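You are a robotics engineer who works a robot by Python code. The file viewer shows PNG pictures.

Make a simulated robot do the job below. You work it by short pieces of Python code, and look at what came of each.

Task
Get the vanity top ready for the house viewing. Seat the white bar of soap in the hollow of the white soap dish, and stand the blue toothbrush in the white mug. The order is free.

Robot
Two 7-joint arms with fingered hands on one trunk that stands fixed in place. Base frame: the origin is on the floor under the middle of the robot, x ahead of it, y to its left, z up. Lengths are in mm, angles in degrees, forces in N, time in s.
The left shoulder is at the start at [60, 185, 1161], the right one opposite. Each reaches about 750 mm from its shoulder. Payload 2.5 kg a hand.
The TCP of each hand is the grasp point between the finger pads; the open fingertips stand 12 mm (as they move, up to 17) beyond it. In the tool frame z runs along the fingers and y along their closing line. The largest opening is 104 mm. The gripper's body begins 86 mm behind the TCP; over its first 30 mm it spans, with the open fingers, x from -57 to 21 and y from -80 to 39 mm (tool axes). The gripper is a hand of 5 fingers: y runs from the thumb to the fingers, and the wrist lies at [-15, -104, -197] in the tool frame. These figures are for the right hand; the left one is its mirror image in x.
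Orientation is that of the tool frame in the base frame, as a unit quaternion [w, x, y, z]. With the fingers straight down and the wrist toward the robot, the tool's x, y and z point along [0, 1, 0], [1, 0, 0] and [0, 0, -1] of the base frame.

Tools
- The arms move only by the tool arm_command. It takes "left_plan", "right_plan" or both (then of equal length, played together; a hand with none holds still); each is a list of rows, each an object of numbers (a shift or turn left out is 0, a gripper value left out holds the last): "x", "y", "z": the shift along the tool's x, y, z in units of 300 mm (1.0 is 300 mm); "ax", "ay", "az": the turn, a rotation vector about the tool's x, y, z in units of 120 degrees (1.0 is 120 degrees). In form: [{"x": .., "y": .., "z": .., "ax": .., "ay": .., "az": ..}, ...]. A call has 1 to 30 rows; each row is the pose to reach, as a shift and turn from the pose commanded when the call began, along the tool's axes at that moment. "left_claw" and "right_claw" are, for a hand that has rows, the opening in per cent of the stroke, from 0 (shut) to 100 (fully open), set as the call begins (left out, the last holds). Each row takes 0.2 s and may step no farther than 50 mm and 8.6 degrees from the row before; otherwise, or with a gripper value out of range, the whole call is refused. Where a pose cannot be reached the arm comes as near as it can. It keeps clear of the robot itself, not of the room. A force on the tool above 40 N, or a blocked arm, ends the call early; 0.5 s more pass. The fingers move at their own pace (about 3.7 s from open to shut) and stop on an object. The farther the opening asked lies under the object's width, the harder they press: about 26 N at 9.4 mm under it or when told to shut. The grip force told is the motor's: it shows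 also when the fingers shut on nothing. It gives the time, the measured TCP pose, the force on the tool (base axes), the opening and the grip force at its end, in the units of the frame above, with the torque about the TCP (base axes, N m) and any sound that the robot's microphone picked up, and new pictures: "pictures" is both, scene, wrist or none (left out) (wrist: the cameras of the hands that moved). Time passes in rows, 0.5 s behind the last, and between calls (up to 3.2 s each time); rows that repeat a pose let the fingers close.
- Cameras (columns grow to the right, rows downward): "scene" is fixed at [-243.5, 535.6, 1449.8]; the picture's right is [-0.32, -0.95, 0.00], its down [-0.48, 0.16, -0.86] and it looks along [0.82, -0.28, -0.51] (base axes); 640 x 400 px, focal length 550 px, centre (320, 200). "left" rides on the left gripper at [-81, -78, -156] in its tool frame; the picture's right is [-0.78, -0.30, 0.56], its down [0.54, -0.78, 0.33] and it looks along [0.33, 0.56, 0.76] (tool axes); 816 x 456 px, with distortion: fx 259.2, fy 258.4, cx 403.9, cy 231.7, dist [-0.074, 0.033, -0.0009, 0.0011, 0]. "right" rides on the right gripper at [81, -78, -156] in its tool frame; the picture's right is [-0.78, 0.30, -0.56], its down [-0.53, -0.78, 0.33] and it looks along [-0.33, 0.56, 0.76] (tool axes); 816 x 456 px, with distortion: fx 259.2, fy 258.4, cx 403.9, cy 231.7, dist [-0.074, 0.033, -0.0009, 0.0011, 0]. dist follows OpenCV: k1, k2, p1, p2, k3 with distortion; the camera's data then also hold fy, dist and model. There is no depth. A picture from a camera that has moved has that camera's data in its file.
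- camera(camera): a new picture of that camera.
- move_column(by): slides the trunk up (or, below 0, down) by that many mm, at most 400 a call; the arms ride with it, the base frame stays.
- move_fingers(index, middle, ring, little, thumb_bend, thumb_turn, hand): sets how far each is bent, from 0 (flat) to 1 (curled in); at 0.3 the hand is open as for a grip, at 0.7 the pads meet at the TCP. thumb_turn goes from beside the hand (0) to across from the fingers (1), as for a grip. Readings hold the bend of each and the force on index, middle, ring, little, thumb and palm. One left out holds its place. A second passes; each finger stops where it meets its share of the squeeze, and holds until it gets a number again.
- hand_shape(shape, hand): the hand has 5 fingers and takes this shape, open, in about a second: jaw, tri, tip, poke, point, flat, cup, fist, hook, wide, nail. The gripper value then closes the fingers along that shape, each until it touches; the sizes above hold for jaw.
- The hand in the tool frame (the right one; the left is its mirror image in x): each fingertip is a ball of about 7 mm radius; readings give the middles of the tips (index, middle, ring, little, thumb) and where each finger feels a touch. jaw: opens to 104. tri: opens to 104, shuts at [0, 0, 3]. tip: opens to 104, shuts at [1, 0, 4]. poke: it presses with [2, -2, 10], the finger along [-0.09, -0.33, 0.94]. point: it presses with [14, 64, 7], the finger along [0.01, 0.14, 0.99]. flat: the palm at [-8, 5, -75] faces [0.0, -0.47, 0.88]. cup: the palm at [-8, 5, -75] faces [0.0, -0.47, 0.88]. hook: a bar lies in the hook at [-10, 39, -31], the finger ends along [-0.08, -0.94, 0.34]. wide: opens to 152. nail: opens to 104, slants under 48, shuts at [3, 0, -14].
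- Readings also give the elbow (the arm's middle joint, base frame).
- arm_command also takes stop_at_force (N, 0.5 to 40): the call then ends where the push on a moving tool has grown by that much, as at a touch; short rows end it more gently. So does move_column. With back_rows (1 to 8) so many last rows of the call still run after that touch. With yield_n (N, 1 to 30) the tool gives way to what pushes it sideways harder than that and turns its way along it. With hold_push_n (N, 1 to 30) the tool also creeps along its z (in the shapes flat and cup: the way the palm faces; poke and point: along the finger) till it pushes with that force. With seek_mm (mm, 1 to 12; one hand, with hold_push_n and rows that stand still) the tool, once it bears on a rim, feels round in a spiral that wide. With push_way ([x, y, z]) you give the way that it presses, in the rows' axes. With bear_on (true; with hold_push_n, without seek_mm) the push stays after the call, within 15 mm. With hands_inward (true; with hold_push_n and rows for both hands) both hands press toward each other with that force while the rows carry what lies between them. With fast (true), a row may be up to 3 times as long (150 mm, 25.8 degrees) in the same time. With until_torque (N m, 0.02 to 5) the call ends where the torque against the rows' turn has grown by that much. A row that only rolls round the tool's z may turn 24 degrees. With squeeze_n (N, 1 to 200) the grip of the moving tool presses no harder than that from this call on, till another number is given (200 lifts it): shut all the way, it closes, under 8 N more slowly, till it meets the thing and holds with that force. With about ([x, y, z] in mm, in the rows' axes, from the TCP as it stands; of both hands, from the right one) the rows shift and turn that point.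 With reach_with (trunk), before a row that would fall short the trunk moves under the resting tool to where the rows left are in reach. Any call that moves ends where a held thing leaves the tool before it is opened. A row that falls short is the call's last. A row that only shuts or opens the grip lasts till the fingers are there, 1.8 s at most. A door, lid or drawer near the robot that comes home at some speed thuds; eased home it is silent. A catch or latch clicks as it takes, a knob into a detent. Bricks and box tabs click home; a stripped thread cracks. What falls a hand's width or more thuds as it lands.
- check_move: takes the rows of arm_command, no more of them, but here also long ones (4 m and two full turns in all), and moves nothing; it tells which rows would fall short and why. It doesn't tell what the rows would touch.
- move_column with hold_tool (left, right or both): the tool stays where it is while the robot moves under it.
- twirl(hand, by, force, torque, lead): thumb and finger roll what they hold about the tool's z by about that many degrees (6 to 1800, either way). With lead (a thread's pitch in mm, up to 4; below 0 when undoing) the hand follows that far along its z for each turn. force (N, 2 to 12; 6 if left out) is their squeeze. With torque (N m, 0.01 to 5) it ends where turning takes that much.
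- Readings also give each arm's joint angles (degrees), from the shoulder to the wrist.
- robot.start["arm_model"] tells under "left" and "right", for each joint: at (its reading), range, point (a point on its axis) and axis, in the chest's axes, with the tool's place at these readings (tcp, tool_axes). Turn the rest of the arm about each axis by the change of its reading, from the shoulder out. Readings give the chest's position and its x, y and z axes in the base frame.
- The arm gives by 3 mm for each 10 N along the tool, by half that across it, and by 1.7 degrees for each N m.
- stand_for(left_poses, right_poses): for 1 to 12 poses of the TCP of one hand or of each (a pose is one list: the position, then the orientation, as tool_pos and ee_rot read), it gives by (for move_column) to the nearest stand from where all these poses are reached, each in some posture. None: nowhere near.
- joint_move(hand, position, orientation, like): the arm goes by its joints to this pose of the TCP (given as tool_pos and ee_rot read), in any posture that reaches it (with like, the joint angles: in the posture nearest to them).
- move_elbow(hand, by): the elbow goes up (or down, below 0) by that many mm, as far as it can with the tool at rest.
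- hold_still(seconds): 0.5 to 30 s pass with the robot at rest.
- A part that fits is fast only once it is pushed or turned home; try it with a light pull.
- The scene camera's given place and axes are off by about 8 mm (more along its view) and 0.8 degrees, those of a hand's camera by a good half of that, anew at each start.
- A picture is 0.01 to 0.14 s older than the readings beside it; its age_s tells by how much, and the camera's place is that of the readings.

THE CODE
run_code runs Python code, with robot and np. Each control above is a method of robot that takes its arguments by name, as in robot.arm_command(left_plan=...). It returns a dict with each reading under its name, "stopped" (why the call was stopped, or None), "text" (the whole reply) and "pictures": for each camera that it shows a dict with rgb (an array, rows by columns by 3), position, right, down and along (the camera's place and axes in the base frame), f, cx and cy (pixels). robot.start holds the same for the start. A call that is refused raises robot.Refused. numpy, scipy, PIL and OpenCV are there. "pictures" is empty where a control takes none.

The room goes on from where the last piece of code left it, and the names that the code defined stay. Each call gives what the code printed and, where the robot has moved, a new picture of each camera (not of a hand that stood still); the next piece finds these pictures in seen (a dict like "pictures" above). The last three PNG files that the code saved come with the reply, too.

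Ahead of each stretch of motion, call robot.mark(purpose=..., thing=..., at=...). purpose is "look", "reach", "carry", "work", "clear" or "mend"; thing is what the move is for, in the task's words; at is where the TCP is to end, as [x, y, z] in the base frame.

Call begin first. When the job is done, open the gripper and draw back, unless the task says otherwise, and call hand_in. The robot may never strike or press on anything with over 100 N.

Request:
begin()

```text
The code runs in /workdir/runs/start0.
time_s: 0.0
left_tool_pos: [334.7, 419.8, 1051.1]
left_ee_rot: [-0.001, 0.707, 0.707, -0.001]
left_force: [0.8, -0.1, -0.7]
left_moment: [0.0, -0.02, -0.01]
left_finger_gap: 103.7
left_finger_force: 0.1
left_shape: jaw
left_bend: [0.3, 0.3, 0.3, 0.3, 0.3, 0.97]
left_finger forces: [0.1, 0.0, 0.0, 0.1, 0.1, 0.0]
left_fingertips: [[-6.3, 58.1, 3.1], [10.9, 59.0, 4.2], [27.6, 59.8, -0.3], [43.0, 56.9, -18.8], [0.0, -59.5, 2.3]]
left_joint angles: [-23.9, 68.3, 63.1, 116.3, 80.8, -94.8, 6.5]
left_elbow: [34.6, 442.6, 1085.1]
right_tool_pos: [445.6, 58.4, 1088.1]
right_ee_rot: [0.0, 0.706, 0.708, 0.0]
right_force: [0.1, 0.1, -0.3]
right_moment: [-0.02, 0.0, -0.01]
right_finger_gap: 103.6
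right_finger_force: 0.0
right_shape: jaw
right_bend: [0.3, 0.3, 0.3, 0.3, 0.3, 0.97]
right_finger forces: [0.0, 0.0, 0.0, 0.0, 0.0, 0.1]
right_fingertips: [[5.2, 58.0, 3.7], [-10.9, 59.3, 4.0], [-28.0, 59.7, 0.0], [-43.2, 56.9, -19.7], [0.6, -58.9, 2.2]]
right_joint angles: [122.8, 9.6, -99.5, 97.2, -95.6, 80.3, -91.5]
right_elbow: [290.3, -208.9, 1303.5]
trunk travel left (down, up): [-716.0, 134.0]
chest position: [3.1, 2.0, 1159.7]
chest axes: [[1.0, 0.0002, -0.0028], [-0.0002, 1.0, -0.0023], [0.0028, 0.0023, 1.0]]
at 0 s; pictures: scene, right, left
```

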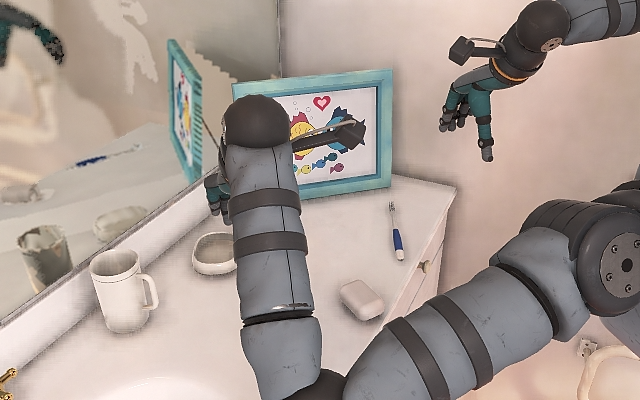

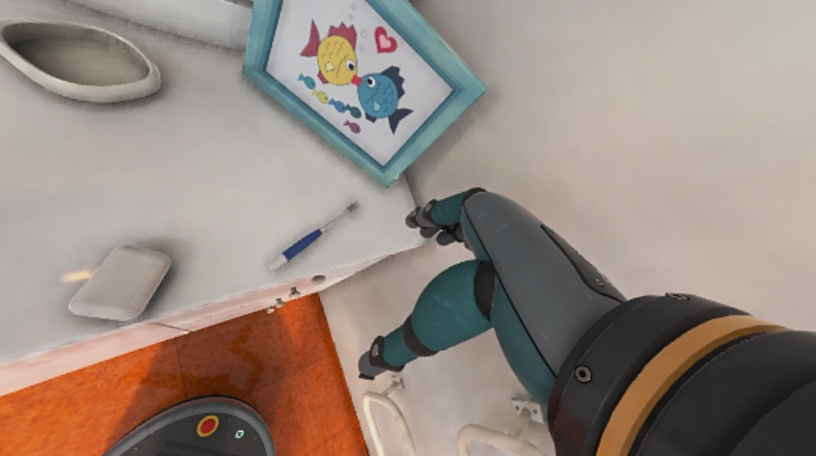

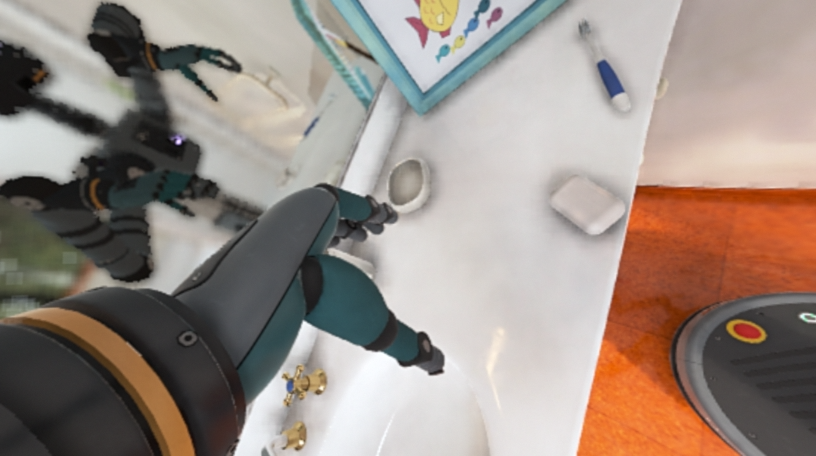

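```python
import numpy as np, cv2
from PIL import Image
S=robot.start
print(S.keys())
for k,v in S['pictures'].items():
    print(k,{a:(b if a!='rgb' else b.shape) for a,b in v.items()})
print(S['arm_model'])
for k,v in S['pictures'].items():
    im=Image.fromarray(v['rgb']); im.resize((im.width*2,im.height*2),Image.BICUBIC).save(f's_{k}.png')
```

```text
dict_keys(['stopped', 'text', 'time_s', 'left_tool_pos', 'left_ee_rot', 'left_force', 'left_moment', 'left_finger_gap', 'left_finger_force', 'left_shape', 'left_bend', 'left_finger forces', 'left_fingertips', 'left_joint angles', 'left_elbow', 'right_tool_pos', 'right_ee_rot', 'right_force', 'right_moment', 'right_finger_gap', 'right_finger_force', 'right_shape', 'right_bend', 'right_finger forces', 'right_fingertips', 'right_joint angles', 'right_elbow', 'trunk travel left (down, up)', 'chest position', 'chest axes', 'pictures', 'arm_model'])
scene {'position': array([-243.5,  535.6, 1449.8]), 'right': array([-0.3236, -0.9462,  0.    ]), 'down': array([-0.4805,  0.1643, -0.8615]), 'along': array([ 0.8152, -0.2787, -0.5078]), 'f': 549.5, 'cx': 320.0, 'cy': 200.0, 'age_s': 0.074, 'rgb': (400, 640, 3)}
right {'position': array([ 367.4,  139.2, 1240.6]), 'right': array([ 0.2975, -0.7749,  0.5578]), 'down': array([-0.7762, -0.5365, -0.3314]), 'along': array([ 0.5559, -0.3344, -0.761 ]), 'f': 259.2, 'cx': 403.9, 'cy': 231.7, 'fy': 258.4, 'dist': array([-0.074 ,  0.033 , -0.0009,  0.0011,  0.    ]), 'model': 'radial', 'age_s': 0.073, 'rgb': (456, 816, 3)}
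left {'position': array([ 255.4,  340. , 1206.8]), 'right': array([-0.2961, -0.7767, -0.556 ]), 'down': array([-0.7764,  0.5347, -0.3335]), 'along': array([ 0.5563,  0.3329, -0.7613]), 'f': 259.2, 'cx': 403.9, 'cy': 231.7, 'fy': 258.4, 'dist': array([-0.074 ,  0.033 , -0.0009,  0.0011,  0.    ]), 'model': 'radial', 'age_s': 0.099, 'rgb': (456, 816, 3)}
{'left': {'at': [-23.92, 68.28, 63.1, 116.27, 80.8, -94.84, 6.55], 'range': [[-66.0, 170.0], [-23.0, 147.0], [-147.0, 147.0], [2.0, 144.0], [-164.0, 164.0], [-115.0, 115.0], [-172.0, 172.0]], 'point': [[56.7, 122.2, 0.4], [56.7, 182.4, 0.5], [44.6, 257.7, -26.7], [31.4, 440.0, -78.8], [95.5, 450.0, -25.4], [223.2, 429.8, 90.1], [256.5, 430.0, 46.4]], 'axis': [[0.0, -1.0, -0.0023], [0.9152, 0.0009, -0.403], [0.1491, -0.9298, 0.3365], [0.6468, -0.1657, -0.7444], [-0.7367, 0.1168, -0.6661], [-0.0913, -0.9931, -0.0731], [-0.6055, -0.0029, 0.7958]], 'slides': [False, False, False, False, False, False, False], 'tcp': [328.6, 415.5, -106.7], 'tool_axes': [[0.0006, 1.0, 0.0041], [1.0, -0.0006, 0.0047], [0.0047, 0.0041, -1.0]]}, 'right': {'at': [122.77, 9.56, -99.54, 97.18, -95.59, 80.26, -91.53], 'range': [[-66.0, 170.0], [-23.0, 147.0], [-147.0, 147.0], [2.0, 144.0], [-164.0, 164.0], [-115.0, 115.0], [-172.0, 172.0]], 'point': [[56.7, -127.4, -0.2], [56.7, -187.6, -0.3], [123.8, -201.2, 43.1], [284.8, -213.4, 143.4], [311.7, -133.8, 144.5], [333.0, 37.1, 124.7], [366.3, 37.4, 80.9]], 'axis': [[0.0, -1.0, -0.0023], [0.5436, 0.0019, -0.8393], [0.8277, -0.1673, 0.5357], [-0.513, 0.1616, 0.8431], [0.1224, 0.9859, -0.1145], [-0.7956, 0.0285, -0.6051], [0.6054, 0.0041, -0.7959]], 'slides': [False, False, False, False, False, False, False], 'tcp': [438.3, 53.1, -72.0], 'tool_axes': [[-0.001, 1.0, 0.0044], [1.0, 0.001, 0.0045], [0.0045,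 0.0044, -1.0]]}}
at 0 s; pictures: s_scene.png, s_right.png, s_left.png
```

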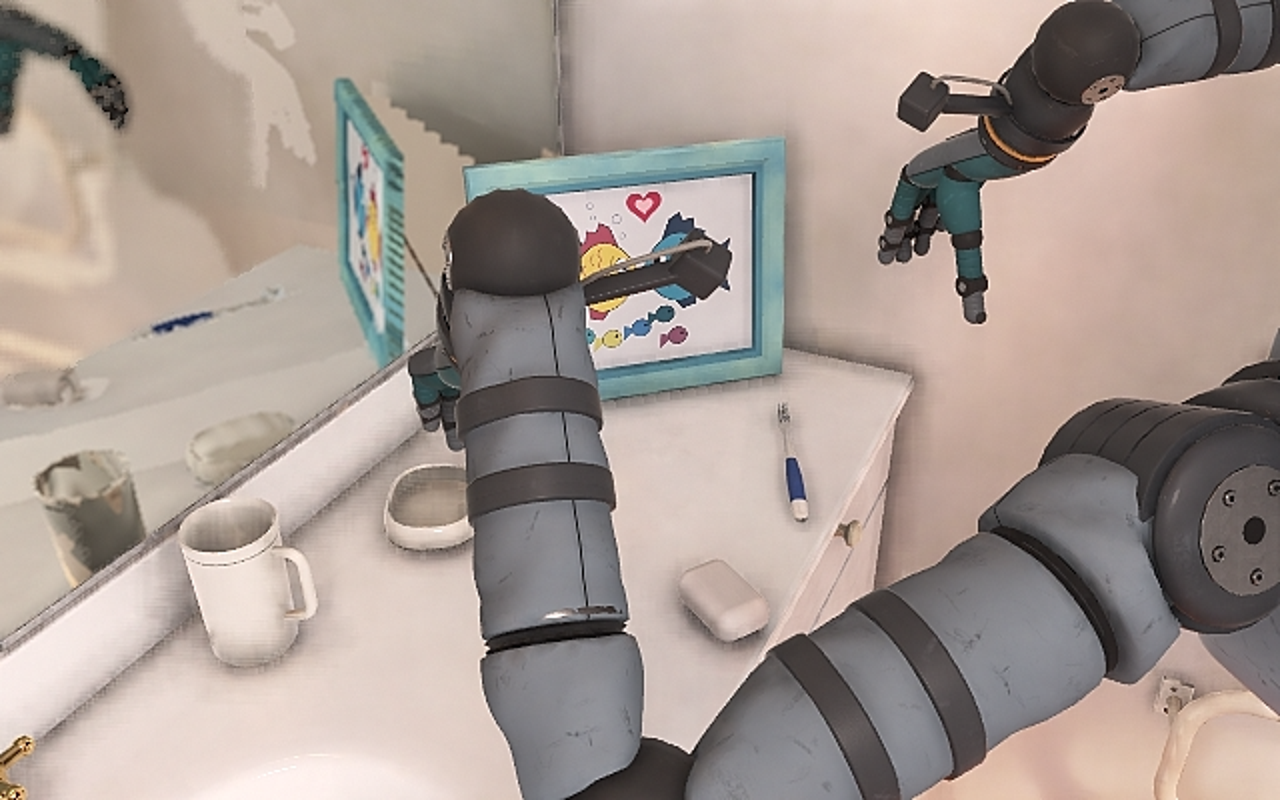

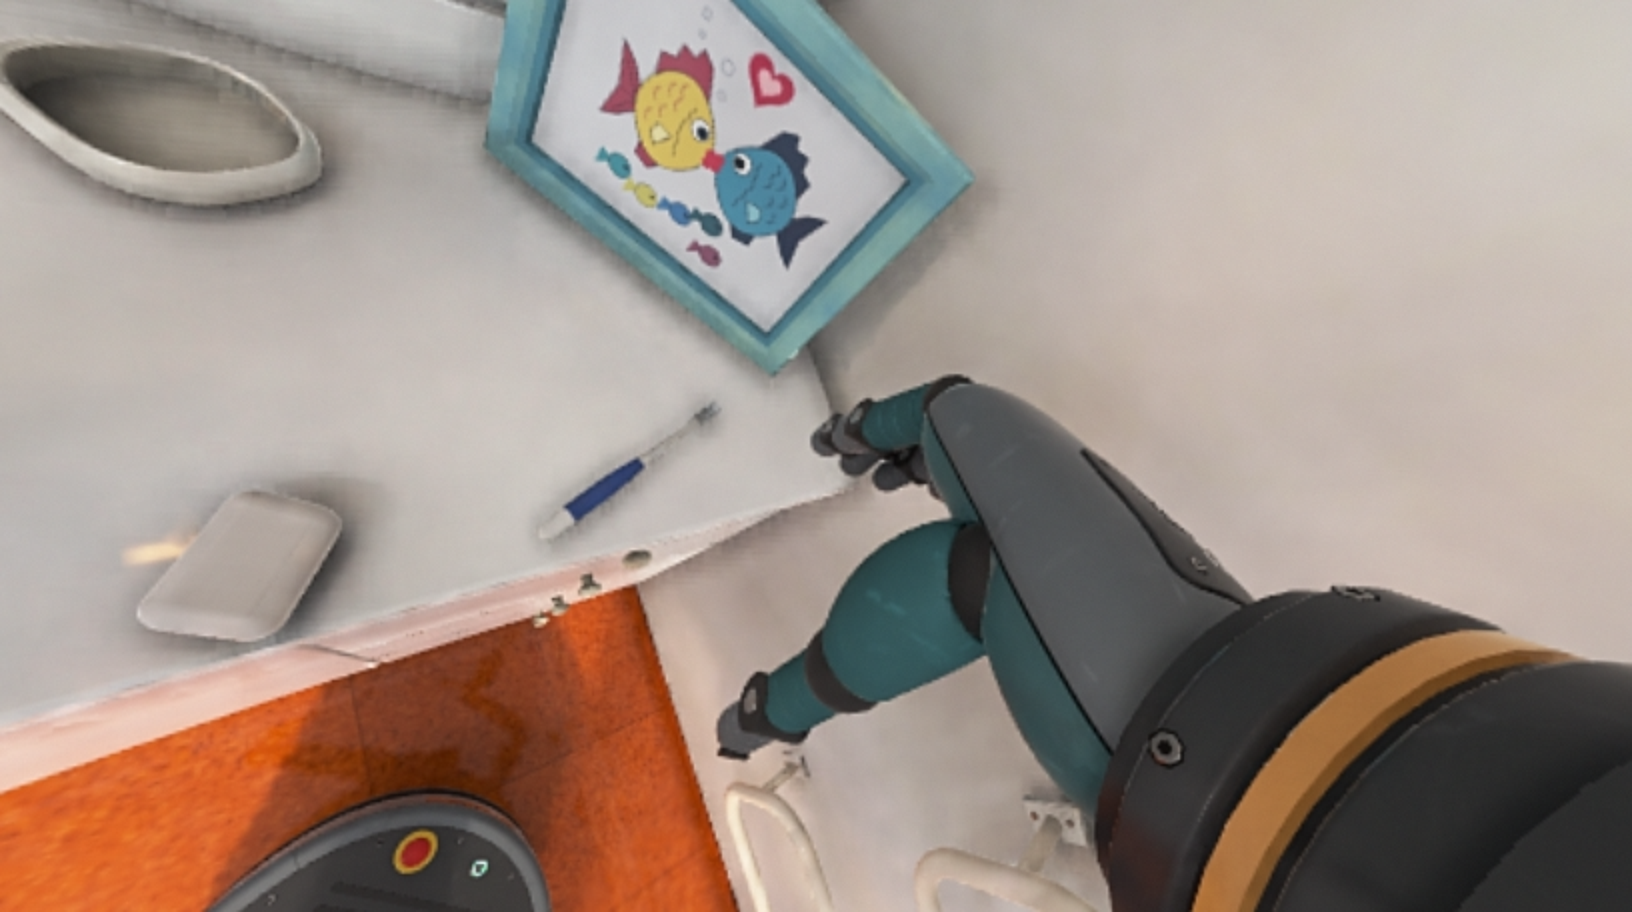

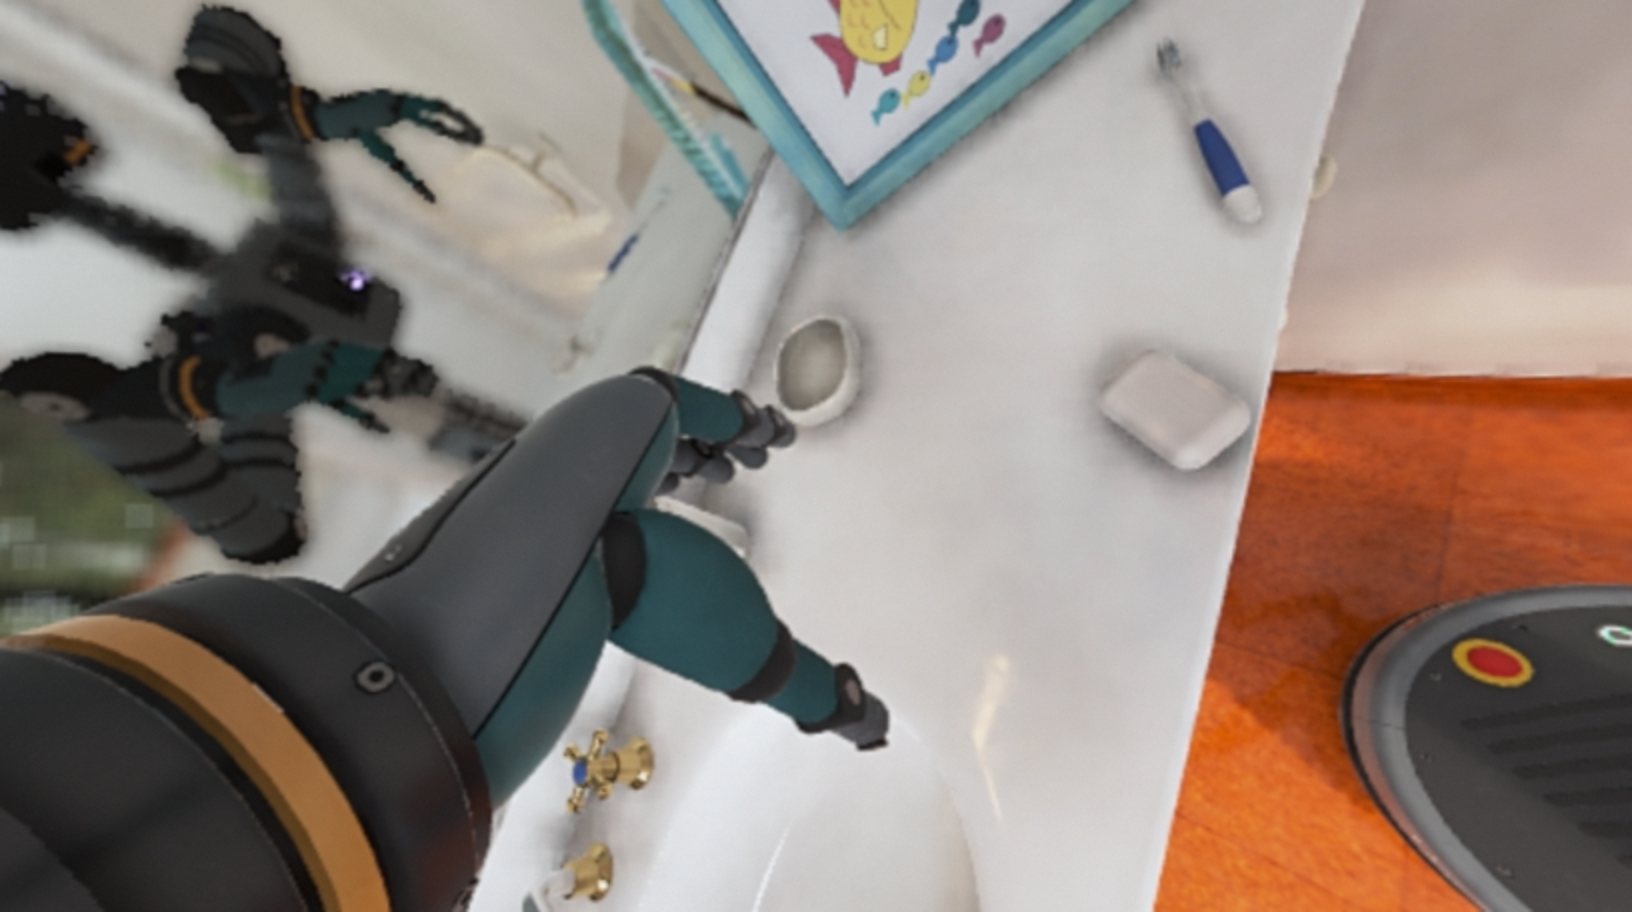

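```python
from scipy.spatial.transform import Rotation as Rot, Slerp
from PIL import ImageDraw
def camR(c): return np.array([c['right'],c['down'],c['along']]).T
def K(c): return np.array([[c['f'],0,c['cx']],[0,c.get('fy',c['f']),c['cy']],[0,0,1.]])
def D(c): return np.array(c.get('dist',np.zeros(5)),float)
def ray(c,uv):
    p=cv2.undistortPointsIter(np.array([[uv]],float),K(c),D(c),None,None,(cv2.TERM_CRITERIA_COUNT|cv2.TERM_CRITERIA_EPS,100,1e-9))[0,0]
    d=camR(c)@np.array([p[0],p[1],1]); return np.array(c['position'],float),d/np.linalg.norm(d)
def proj(c,P):
    P=np.atleast_2d(np.array(P,float)); q=(P-c['position'])@camR(c)
    uv,_=cv2.projectPoints(q.reshape(-1,1,3),np.zeros(3),np.zeros(3),K(c),D(c)); return uv[:,0]
def onz(c,uv,z):
    o,d=ray(c,uv); return o+d*(z-o[2])/d[2]
def tri(obs):
    A=np.zeros((3,3));b=np.zeros(3);rs=[ray(c,uv) for c,uv in obs]
    for o,d in rs:
        M=np.eye(3)-np.outer(d,d);A+=M;b+=M@o
    P=np.linalg.solve(A,b)
    return P,[float(np.linalg.norm(np.cross(P-o,d))) for o,d in rs]
def crop(c,box,s,name,pts=None,grid=10,lines=None,gamma=None):
    x0,y0,x1,y1=box
    a=c['rgb'][max(y0,0):y1,max(x0,0):x1]
    x0=max(x0,0);y0=max(y0,0)
    if gamma:
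        lo,hi=np.percentile(a,[0.5,99.5]); a=(np.clip((a-lo)/(hi-lo),0,1)**gamma*255).astype(np.uint8)
    im=Image.fromarray(a).resize((a.shape[1]*s,a.shape[0]*s),Image.BICUBIC)
    d=ImageDraw.Draw(im)
    f=lambda u,v:((u-x0+.5)*s,(v-y0+.5)*s)
    if grid:
        for x in range((x0//grid+1)*grid,x1,grid):
            X=f(x,0)[0]; d.line([(X,0),(X,8)],fill=(255,0,0)); d.text((X-8,10),str(x),fill=(255,0,0))
            for y in range((y0//grid+1)*grid,y1,grid):
                Y=f(0,y)[1]; d.rectangle([X-.5,Y-.5,X+.5,Y+.5],fill=(255,0,0))
        for y in range((y0//grid+1)*grid,y1,grid):
            Y=f(0,y)[1]; d.line([(0,Y),(8,Y)],fill=(255,0,0)); d.text((10,Y-5),str(y),fill=(255,0,0))
    if pts is not None:
        for u,v in pts:
            X,Y=f(u,v); d.ellipse([X-2,Y-2,X+2,Y+2],outline=(0,200,0))
    if lines is not None:
        for L in lines: d.line([f(*p) for p in L],fill=(0,200,0),width=1)
    if name: im.save(name)
    return im
def side(ims,name):
    W=sum(i.width for i in ims);H=max(i.height for i in ims);o=Image.new('RGB',(W,H));x=0
    for i in ims:o.paste(i,(x,0));x+=i.width
    o.save(name)
P0=S['pictures'];sc,rc,lc=P0['scene'],P0['right'],P0['left']
np.set_printoptions(precision=1,suppress=True)
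for n,o in dict(
 blue_head=[(sc,(395.3,229)),(rc,(320,231)),(lc,(601.5,61))],
 blue_tail=[(sc,(399,249.5)),(rc,(285,256)),(lc,(618,94.5))],
 tail=[(sc,(400.5,260)),(rc,(270,267)),(lc,(625,110))],
 head=[(sc,(391,202)),(rc,(358,203)),(lc,(582,21))],
 soap=[(sc,(362,297)),(rc,(119,282)),(lc,(588,205))],
 heart=[(sc,(322,103)),(rc,(385,39.5))],
 framebr=[(sc,(390,187)),(rc,(387,187))],
 framebl=[(lc,(421,115)),(rc,(243,73))],
 pinkfish=[(sc,(338,168)),(rc,(353,127)),(lc,(495,15))],
 corner=[(sc,(456,188)),(rc,(428,244))],
).items(): print(n,*tri(o))
side([crop(sc,(370,190,420,270),8,None),crop(rc,(260,190,370,280),7,None),crop(lc,(565,10,645,120),6,None)],'brush.png')
side([crop(sc,(330,270,395,330),8,None,gamma=1),crop(rc,(60,235,180,330),5,None,gamma=1),crop(lc,(540,165,635,245),6,None,gamma=1)],'soap.png')
```

```text
blue_head [557.5 107.2 857.2] [1.5969255720303726, 2.4170611325336053, 3.9526140259232996]
blue_tail [494.6 130.5 855.9] [1.8064368512227091, 1.8573549169382766, 3.4839240474481445]
tail [471.7 138.5 850.4] [2.3047374879705793, 1.4854886251135346, 3.3254361305883005]
head [639.1  78.2 866.5] [0.9797674346947515, 3.478496458598718, 4.413670014028847]
soap [381.3 252.1 866.7] [1.530945394706018, 0.7062362791939081, 0.9732439836818727]
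heart [ 762.3  187.  1050.2] [1.512190745565263, 1.5121907455655055]
framebr [722.5  38.9 849.7] [0.7605263427925648, 0.7605263427926411]
framebl [735.7 358.1 854.9] [3.680021482680869, 3.680021482680788]
pinkfish [737.  159.4 912.3] [1.3226728649763129, 4.465221162047547, 5.421446829813573]
corner [653.5 -86.4 861.4] [0.490607829434428, 0.4906078294343452]
at 0 s; pictures: brush.png, soap.png
```

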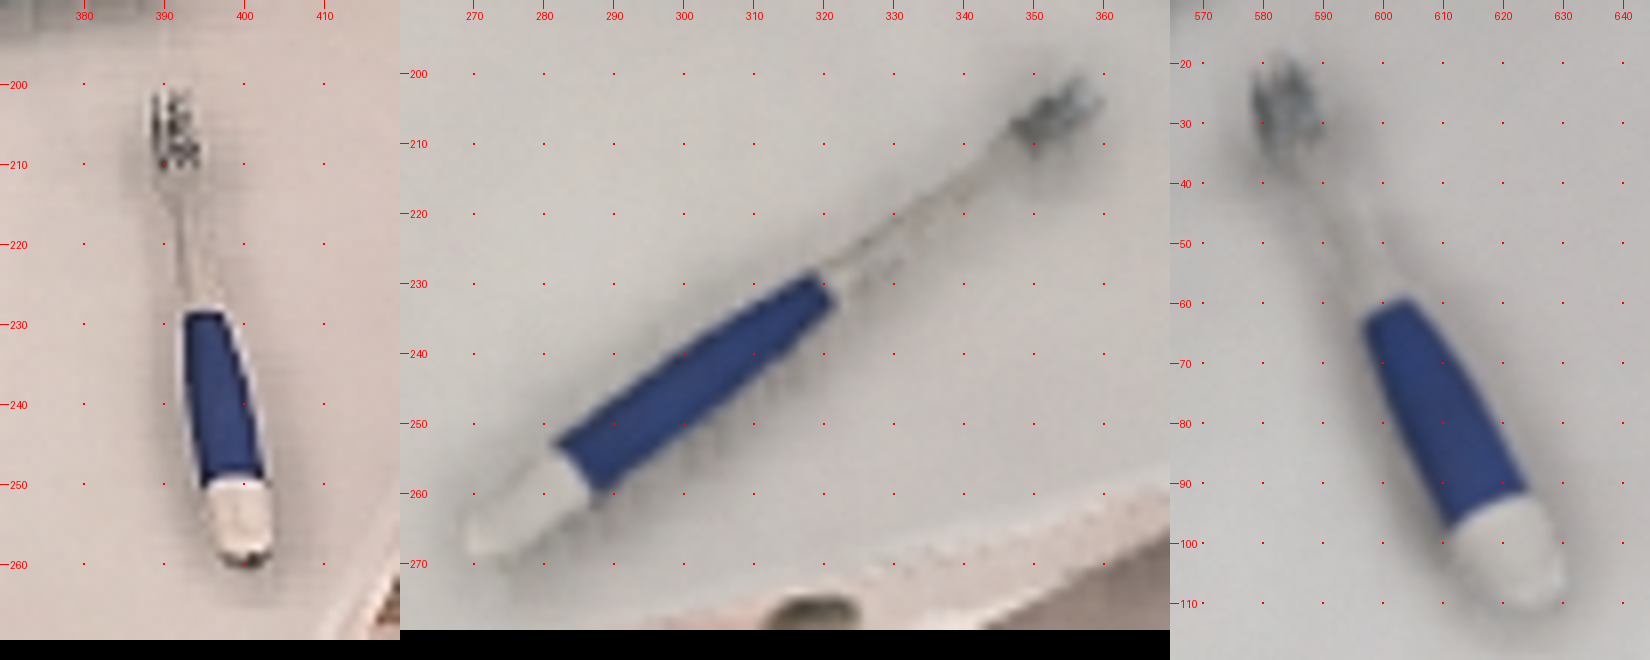

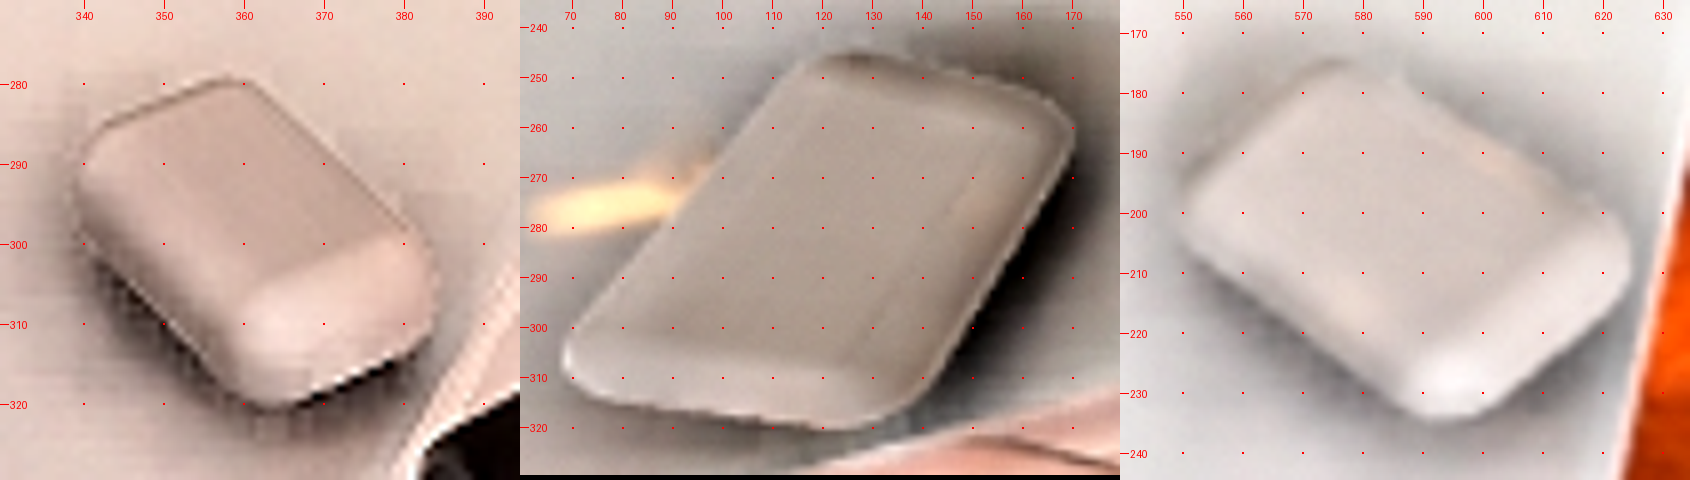

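```python
def ortho(c,z,xr,yr,s=1.0,name=None,grid=50):
    xs=np.arange(xr[1],xr[0],-1/s);ys=np.arange(yr[1],yr[0],-1/s)
    X,Y=np.meshgrid(xs,ys,indexing='ij');P=np.stack([X,Y,np.full_like(X,z)],-1).reshape(-1,3)
    q=(P-c['position'])@camR(c); x=q[:,0]/q[:,2];y=q[:,1]/q[:,2]
    k1,k2,p1,p2,k3=D(c);r2=x*x+y*y;rad=1+k1*r2+k2*r2*r2
    xd=x*rad+2*p1*x*y+p2*(r2+2*x*x);yd=y*rad+p1*(r2+2*y*y)+2*p2*x*y
    Km=K(c);u=Km[0,0]*xd+Km[0,2];v=Km[1,1]*yd+Km[1,2];u[q[:,2]<=0]=-10
    a=cv2.remap(c['rgb'],u.reshape(X.shape).astype(np.float32),v.reshape(X.shape).astype(np.float32),cv2.INTER_CUBIC)
    im=Image.fromarray(a);d=ImageDraw.Draw(im)
    for x in range((xr[0]//grid+1)*grid,xr[1],grid):
        d.text((2,(xr[1]-x)*s-5),str(x),fill=(255,0,0))
        for y in range((yr[0]//grid+1)*grid,yr[1],grid):
            U,V=(yr[1]-y)*s,(xr[1]-x)*s; d.rectangle([U-1,V-1,U+1,V+1],fill=(255,0,0))
    for y in range((yr[0]//grid+1)*grid,yr[1],grid): d.text(((yr[1]-y)*s-8,2),str(y),fill=(255,0,0))
    if name: im.save(name)
    return im
side([ortho(c,850,(150,900),(-150,800),0.65) for c in (sc,rc,lc)],'ortho.png')
side([crop(sc,(80,240,170,345),8,None,gamma=1),crop(sc,(180,220,250,290),8,None,gamma=1)],'mug.png')
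side([crop(rc,(0,5,175,120),6,None,gamma=1),crop(lc,(375,145,445,225),8,None,gamma=1)],'dish.png')
```

```text
at 0 s; pictures: ortho.png, mug.png, dish.png
```

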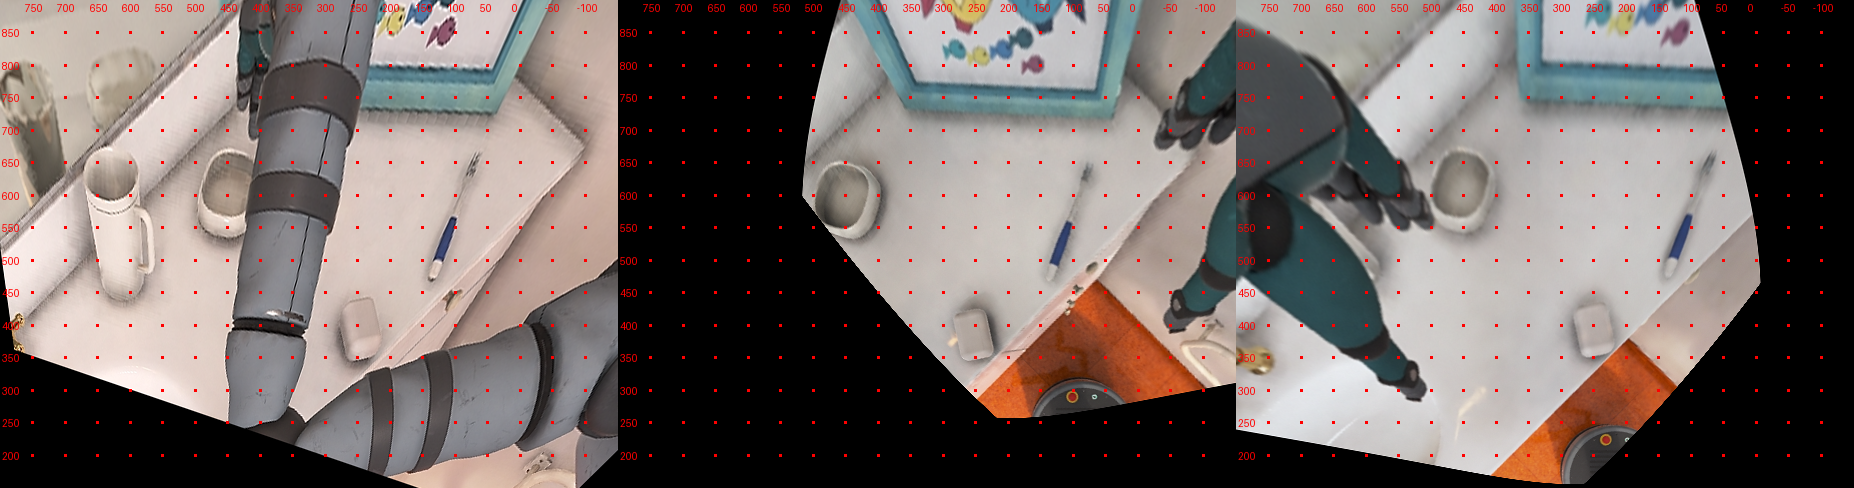

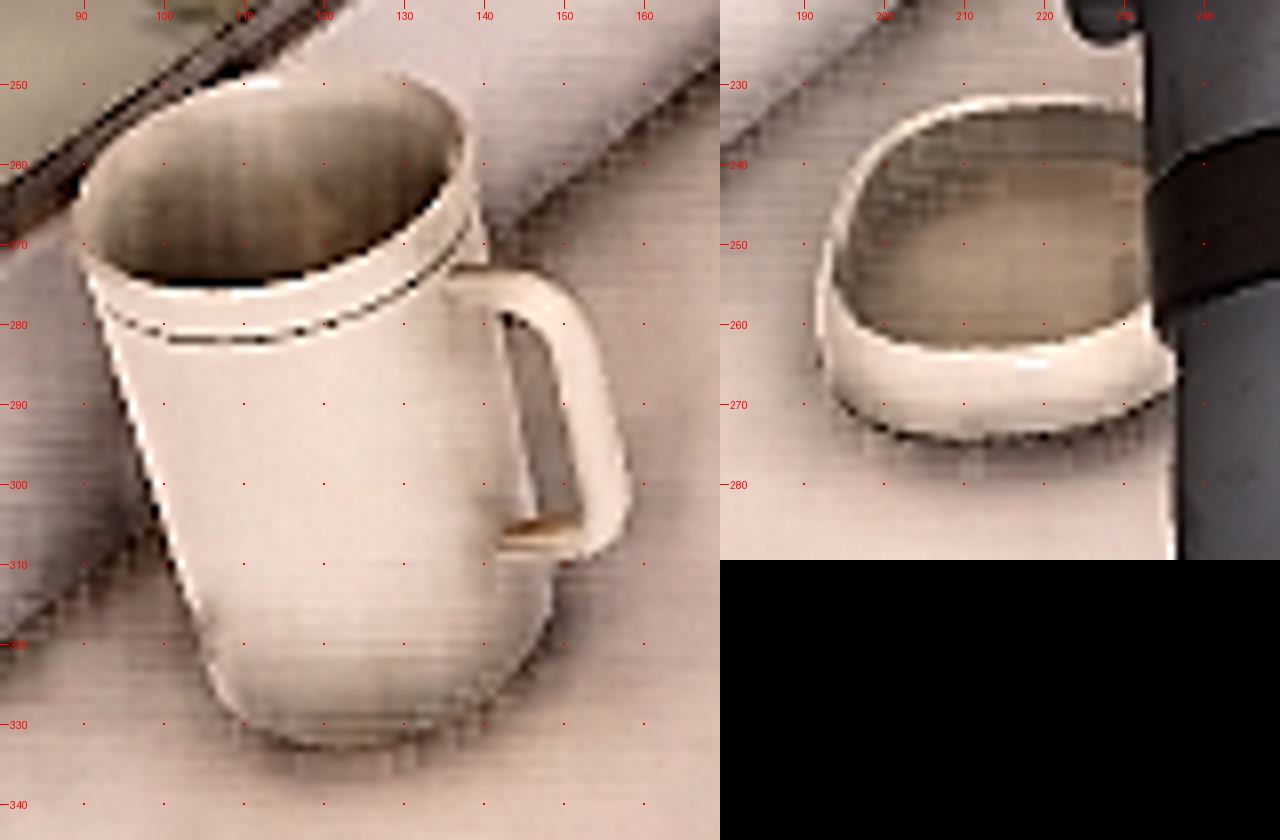

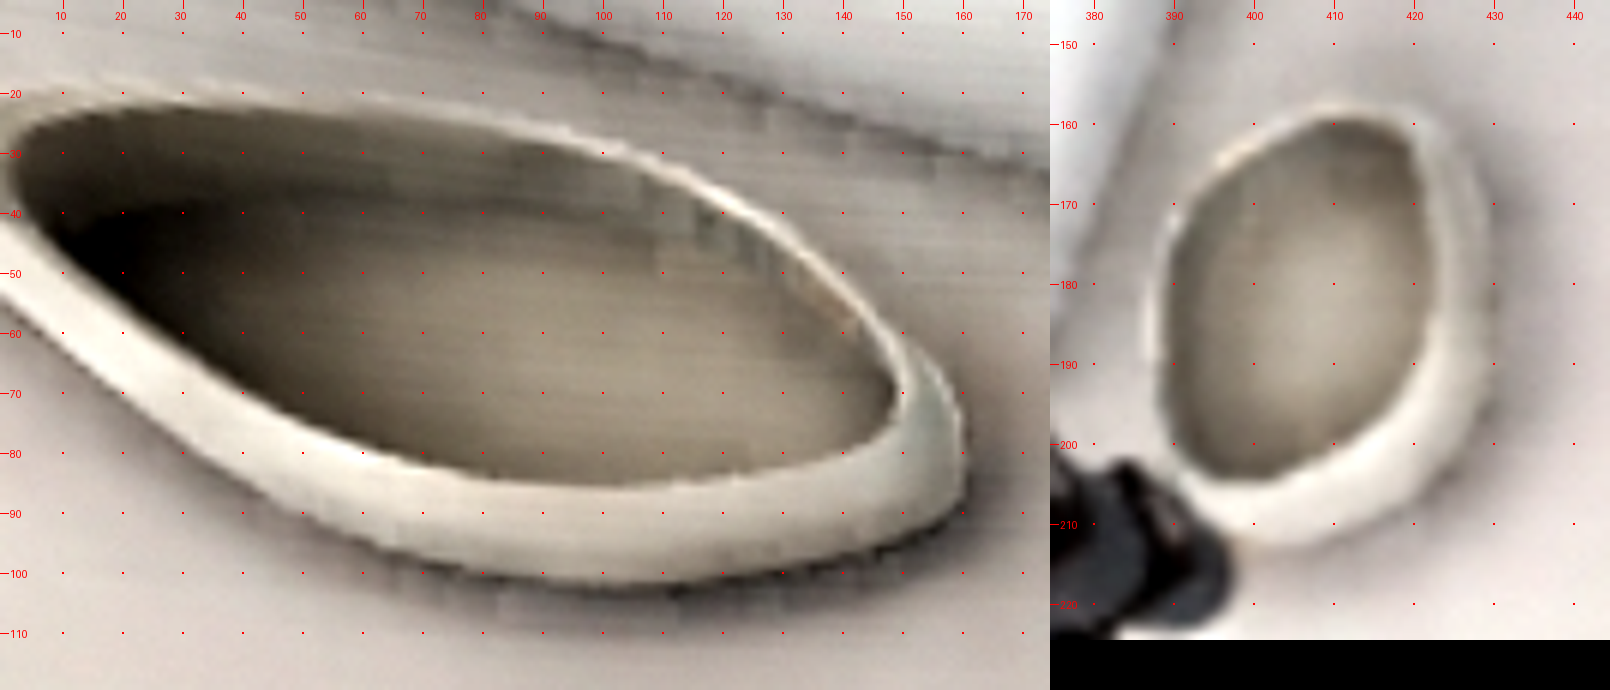

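```python
from scipy.optimize import least_squares
dish_r=[(2,32),(4,27),(10,24),(20,22.3),(30,22),(50,22.7),(70,24.7),(90,28),(100,31),(110,35),(120,40),(130,46.5),(140,55),(146,62),(149,70),(147,76),(140,80.5),(130,83),(120,84.5),(100,85.5),(80,83.5),(70,81.5),(60,78),(50,73.5),(40,67.5),(30,60.5),(20,52.5),(10,44),(4,37.5)]
dish_l=[(410,159.3),(415,159.7),(419.5,162.5),(421.7,170),(422.7,178),(422,187),(419,194),(414,199),(408,202.5),(400,204.5),(394,204),(390,199),(388.5,190),(389,180),(391,171),(396,166),(403,161.5)]
dish_s=[(232,235),(225,233.3),(218,232.8),(210,233.7),(204,236),(199,241),(196,247),(194,253),(194.5,257),(198,260.5),(205,262.5),(212,263),(220,262),(228,259.5),(233,256.5)]
def sup_res(xy,p):
    cx,cy,th,a,b,n=p;c,s=np.cos(np.radians(th)),np.sin(np.radians(th))
    d=xy-[cx,cy];u=d@[c,s];v=d@[-s,c]
    r=(abs(u/a)**n+abs(v/b)**n)**(1/n); return np.hypot(u,v)*(1-1/r)
for z in (870,875,880,885):
  for c,pts in ((rc,dish_r),(lc,dish_l),(sc,dish_s)):
    xy=np.array([onz(c,p,z)[:2] for p in pts])
    r=least_squares(lambda p:sup_res(xy,p),[*xy.mean(0),0,50,38,2.5]);print(z,r.x,round(np.std(r.fun),2))
mug_top=[(89,266),(91,260.5),(97,255),(104,251.5),(112,249.3),(122,248.2),(130,249),(136,252.5),(138.5,258),(136,264.5),(130,270),(122,274),(112,276.3),(102,276.3),(94,274),(90,270)]
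mug_bot=[(106,326),(110,331),(116,333),(122,333.3),(130,332),(138,328.5),(144,323),(148,317)]
for z in (950,960,970,980,990):
    xy=np.array([onz(sc,p,z)[:2] for p in mug_top]);r=least_squares(lambda p:np.hypot(*(xy-p[:2]).T)-p[2],[*xy.mean(0),35]);print(z,r.x,np.std(r.fun))
for z in (850,855):
    xy=np.array([onz(sc,p,z)[:2] for p in mug_bot]);r=least_squares(lambda p:np.hypot(*(xy-p[:2]).T)-p[2],[*xy.mean(0)+[30,0],35]);print(z,r.x,np.std(r.fun))
side([ortho(c,866,(320,450),(190,320),4,grid=10) for c in (sc,rc,lc)],'ortho.png')
side([ortho(c,857,(450,680),(50,170),4,grid=10) for c in (sc,rc,lc)],'ortho2.png')
```

```text
870 [587.2 440.2 -16.3  44.4  36.8   2.6] 0.28
870 [596.8 449.1 -15.3  47.8  37.9   2.7] 0.77
870 [588.4 450.3 -19.8  46.3  37.3   2.7] 0.68
875 [584.3 436.2 -16.3  43.8  36.3   2.6] 0.28
875 [591.7 447.5 -15.3  47.1  37.3   2.7] 0.76
875 [581.2 451.  -19.8  45.9  36.9   2.7] 0.67
880 [581.3 432.1 -16.3  43.2  35.8   2.6] 0.27
880 [586.6 445.9 -15.3  46.4  36.7   2.7] 0.75
880 [574.  451.7 -19.8  45.5  36.6   2.7] 0.67
885 [578.3 428.1 -16.3  42.6  35.3   2.6] 0.27
885 [581.5 444.3 -15.3  45.7  36.2   2.7] 0.73
885 [566.9 452.5 -19.8  45.1  36.3   2.7] 0.66
950 [485.7 613.6  35.6] 0.3518659767325094
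960 [471.1 612.1  34.9] 0.34482584114360115
970 [456.6 610.5  34.1] 0.33778570555472015
980 [442.  608.9  33.4] 0.330745569965849
990 [427.4 607.4  32.7] 0.32370543437695326
850 [469.6 612.9  32. ] 0.3750897416821425
855 [463.6 612.3  31.7] 0.37196295157143
at 0 s; pictures: ortho.png, ortho2.png
```

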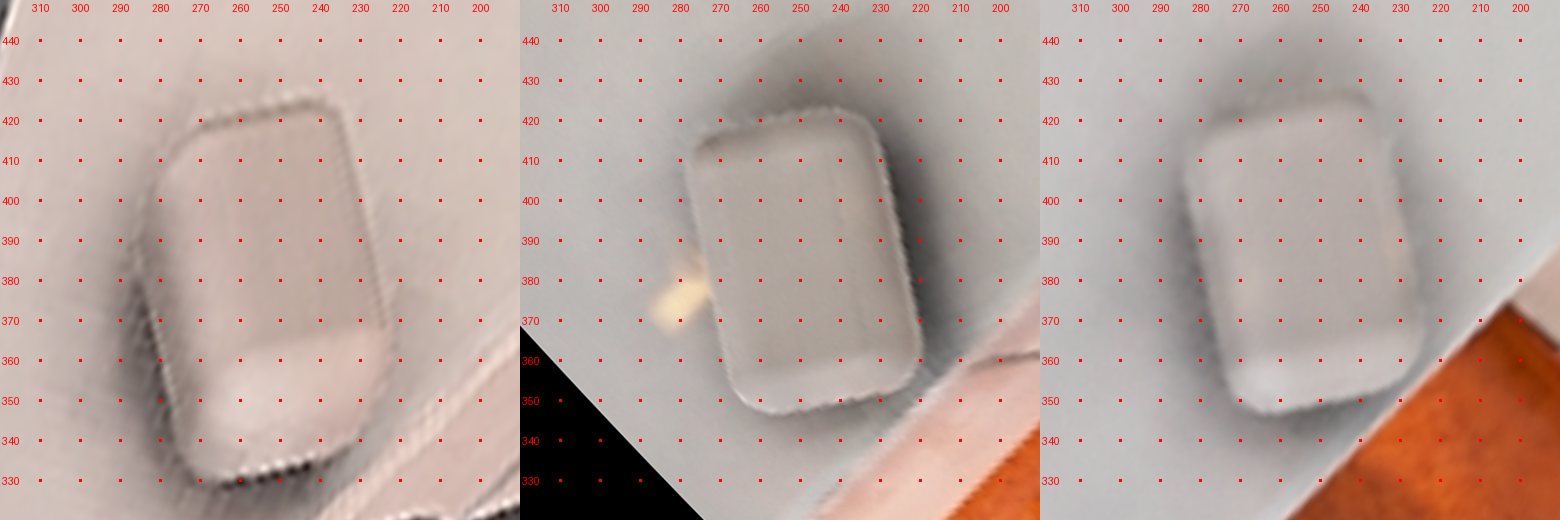

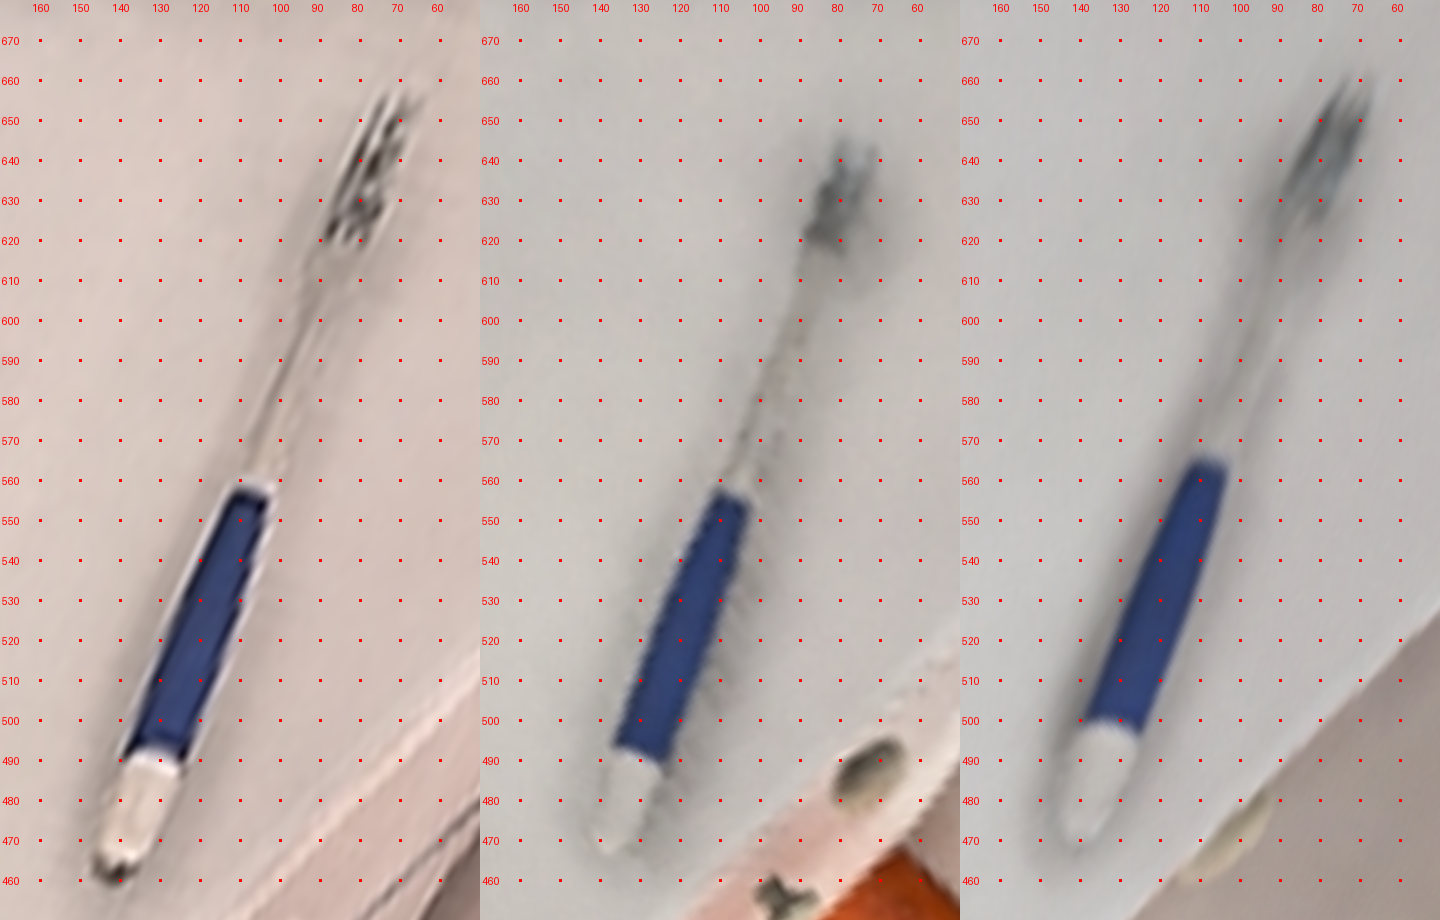

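```python
AM=S['arm_model']
def q2R(q): return Rot.from_quat([q[1],q[2],q[3],q[0]]).as_matrix()
def R2q(R):
    q=Rot.from_matrix(R).as_quat(); return [float(q[3]),float(q[0]),float(q[1]),float(q[2])]
def fk(h,q,chest=None):
    m=AM[h];chest=np.array(S['chest position'] if chest is None else chest,float);CA=np.array(S['chest axes']).T
    R=np.eye(3);t=np.zeros(3);pts=[]
    for i in range(7):
        p=np.array(m['point'][i]);a=np.array(m['axis'][i]);a=a/np.linalg.norm(a)
        pts.append(R@p+t)
        Ri=Rot.from_rotvec(a*np.radians(q[i]-m['at'][i])).as_matrix()
        t=R@(p-Ri@p)+t;R=R@Ri
    return CA@(R@np.array(m['tcp'])+t)+chest, CA@R@np.array(m['tool_axes']).T, np.array(pts)@CA.T+chest
def ik(h,p,R,q0,chest=None,w=0.02):
    rg=np.array(AM[h]['range']);q0=np.clip(q0,rg[:,0]+1.1,rg[:,1]-1.1)
    def f(q):
        P,Rr,_=fk(h,q,chest);return np.r_[P-p,np.degrees(Rot.from_matrix(Rr@R.T).as_rotvec())*4,w*(q-q0)]
    r=least_squares(f,q0,bounds=(rg[:,0]+1,rg[:,1]-1));return r.x,np.linalg.norm(r.fun[:6])
R0=np.array([[0,1,0],[1,0,0],[0,0,-1.]]).T
def Rz(a): return Rot.from_euler('z',a,degrees=True).as_matrix()
def Ry(a): return Rot.from_euler('y',a,degrees=True).as_matrix()
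def Rx(a): return Rot.from_euler('x',a,degrees=True).as_matrix()
def down(yaw): return Rz(yaw)@R0
def horiz(az,up=True):
    z=np.array([np.cos(np.radians(az)),np.sin(np.radians(az)),0]);x=np.array([0,0,-1. if up else 1.]);return np.array([x,np.cross(z,x),z]).T
qL=np.array(S['left_joint angles']);print(fk('left',qL)[0],fk('right',S['right_joint angles'])[0])
def test(n,p,R,q0=qL,chest=None):
    q,e=ik('left',np.array(p,float),R,q0,chest);pts=fk('left',q,chest)[2]
    r=robot.stand_for(left_poses=[list(map(float,p))+R2q(R)])
    print(n,q,round(e,1),'elbow',pts[3],'wrist',pts[5],r['text'][:110].replace('\n',' '));return q
test('soap',(385,251,864),down(11.5))
test('dish',(590,447,880),down(-16))
test('brushA',(570,104,858),down(70.5))
test('brushA lean20',(570,104,858),down(70.5)@Ry(20))
test('brushB',(570,104,858),down(-109.5))
test('brushB lean20',(570,104,858),down(-109.5)@Ry(-20))
for az in (-30,0,20,45,70): test(f'mugA{az}',(470,612,990),horiz(az))
for az in (45,70,100): test(f'mugB{az}',(470,612,990),horiz(az,False))
for uv in [(152,279),(155,305),(140,275),(144,307)]:
    print(uv,[onz(sc,uv,z) for z in (945,935,890,880)])
```

```text
[ 331.5  417.2 1051.4] [ 441.2   54.9 1086.8]
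soap [ -0.9  34.5  -1.  132.5  19.7 -92.1  32.3] 0.0 elbow [ 76.1 336.9 936.5] wrist [ 279.6  245.  1061.2] by: 0.0
dish [-65.  130.6  19.3  60.6 163.  -23.6 -48.9] 53.0 elbow [ 231.4  385.2 1218.9] wrist [ 448.3  447.8 1098.8] by: None
brushA [  57.7  -11.5  -27.3   42.6  -20.2 -101.8   90.7] 0.1 elbow [ 291.4  121.7 1034.3] wrist [ 520.8   10.6 1055.2] by: None
brushA lean20 [-65.  146.   48.3  97.4  84.6 -69.3 122.5] 175.8 elbow [ 275.8  323.  1245.7] wrist [ 434.3  157.5 1132.1] by: None
brushB [  75.2    1.4   -1.3    8.8   35.9  -92.1 -111.2] 30.5 elbow [ 325.8  190.7 1109.9] wrist [ 577.3  196.6 1063.4] by: None
brushB lean20 [ 75.9   0.3 -10.8   8.7  40.9 -98.6 -99.3] 77.9 elbow [ 326.4  182.3 1112.6] wrist [ 578.3  180.3 1068.4] by: None
mugA-30 [ 26.   44.4  57.6  38.5  89.  -60.4  -1.7] 0.0 elbow [ 148.7  385.4 1001.6] wrist [246.9 620.1 975. ] by: -200.0
mugA0 [ 24.   16.2  63.5  79.7  52.4 -33.3  26.5] 0.0 elbow [171.5 276.8 931. ] wrist [272.8 507.5 974.9] by: -100.0
mugA20 [ 45.6  -1.1  79.3  85.4  36.1 -21.7   9.8] 0.0 elbow [255.4 199.  973. ] wrist [320.4 446.4 974.9] by: 0.0
mugA45 [ 43.1  -1.8  60.9  73.   62.4  26.4 -11.2] 0.0 elbow [251.6 193.6 968.8] wrist [404.4 398.7 975. ] by: -100.0
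mugA70 [ 44.5  16.9  21.3  48.8 -89.8 -77.7 171. ] 22.6 elbow [252.5 269.8 989.7] wrist [480.8 385.  994.6] by: -200.0
mugB45 [-27.1  68.2  20.1  75.3  25.8  18.6 -44.2] 0.0 elbow [  33.7  437.6 1067.5] wrist [ 256.7  546.3 1005.1] by: -100.0
mugB70 [-65.   95.8  27.6  89.4 -36.7 -49.8  52.7] 0.0 elbow [ 100.4  452.1 1159.1] wrist [ 304.4  462.4 1005.1] by: 0.0
mugB100 [-65.  138.3   0.1  82.2  24.1 -70.   64.4] 10.7 elbow [ 250.8  364.1 1226.7] wrist [ 393.6  400.1 1017.6] by: -100.0
(152, 279) [array([431.8, 562.9, 945. ]), array([445.2, 563.5, 935. ]), array([505.4, 565.9, 890. ]), array([518.8, 566.5, 880. ])]
(155, 305) [array([372.5, 563.2, 945. ]), array([384.7, 563.8, 935. ]), array([439.6, 566.2, 890. ]), array([451.8, 566.8, 880. ])]
(140, 275) [array([447.1, 578.9, 945. ]), array([460.8, 579.8, 935. ]), array([522.4, 583.6, 890. ]), array([536.1, 584.5, 880. ])]
(144, 307) [array([373.2, 577.7, 945. ]), array([385.4, 578.5, 935. ]), array([440.4, 582.3, 890. ]), array([452.6, 583.1, 880. ])]
at 0 s; pictures: scene
```

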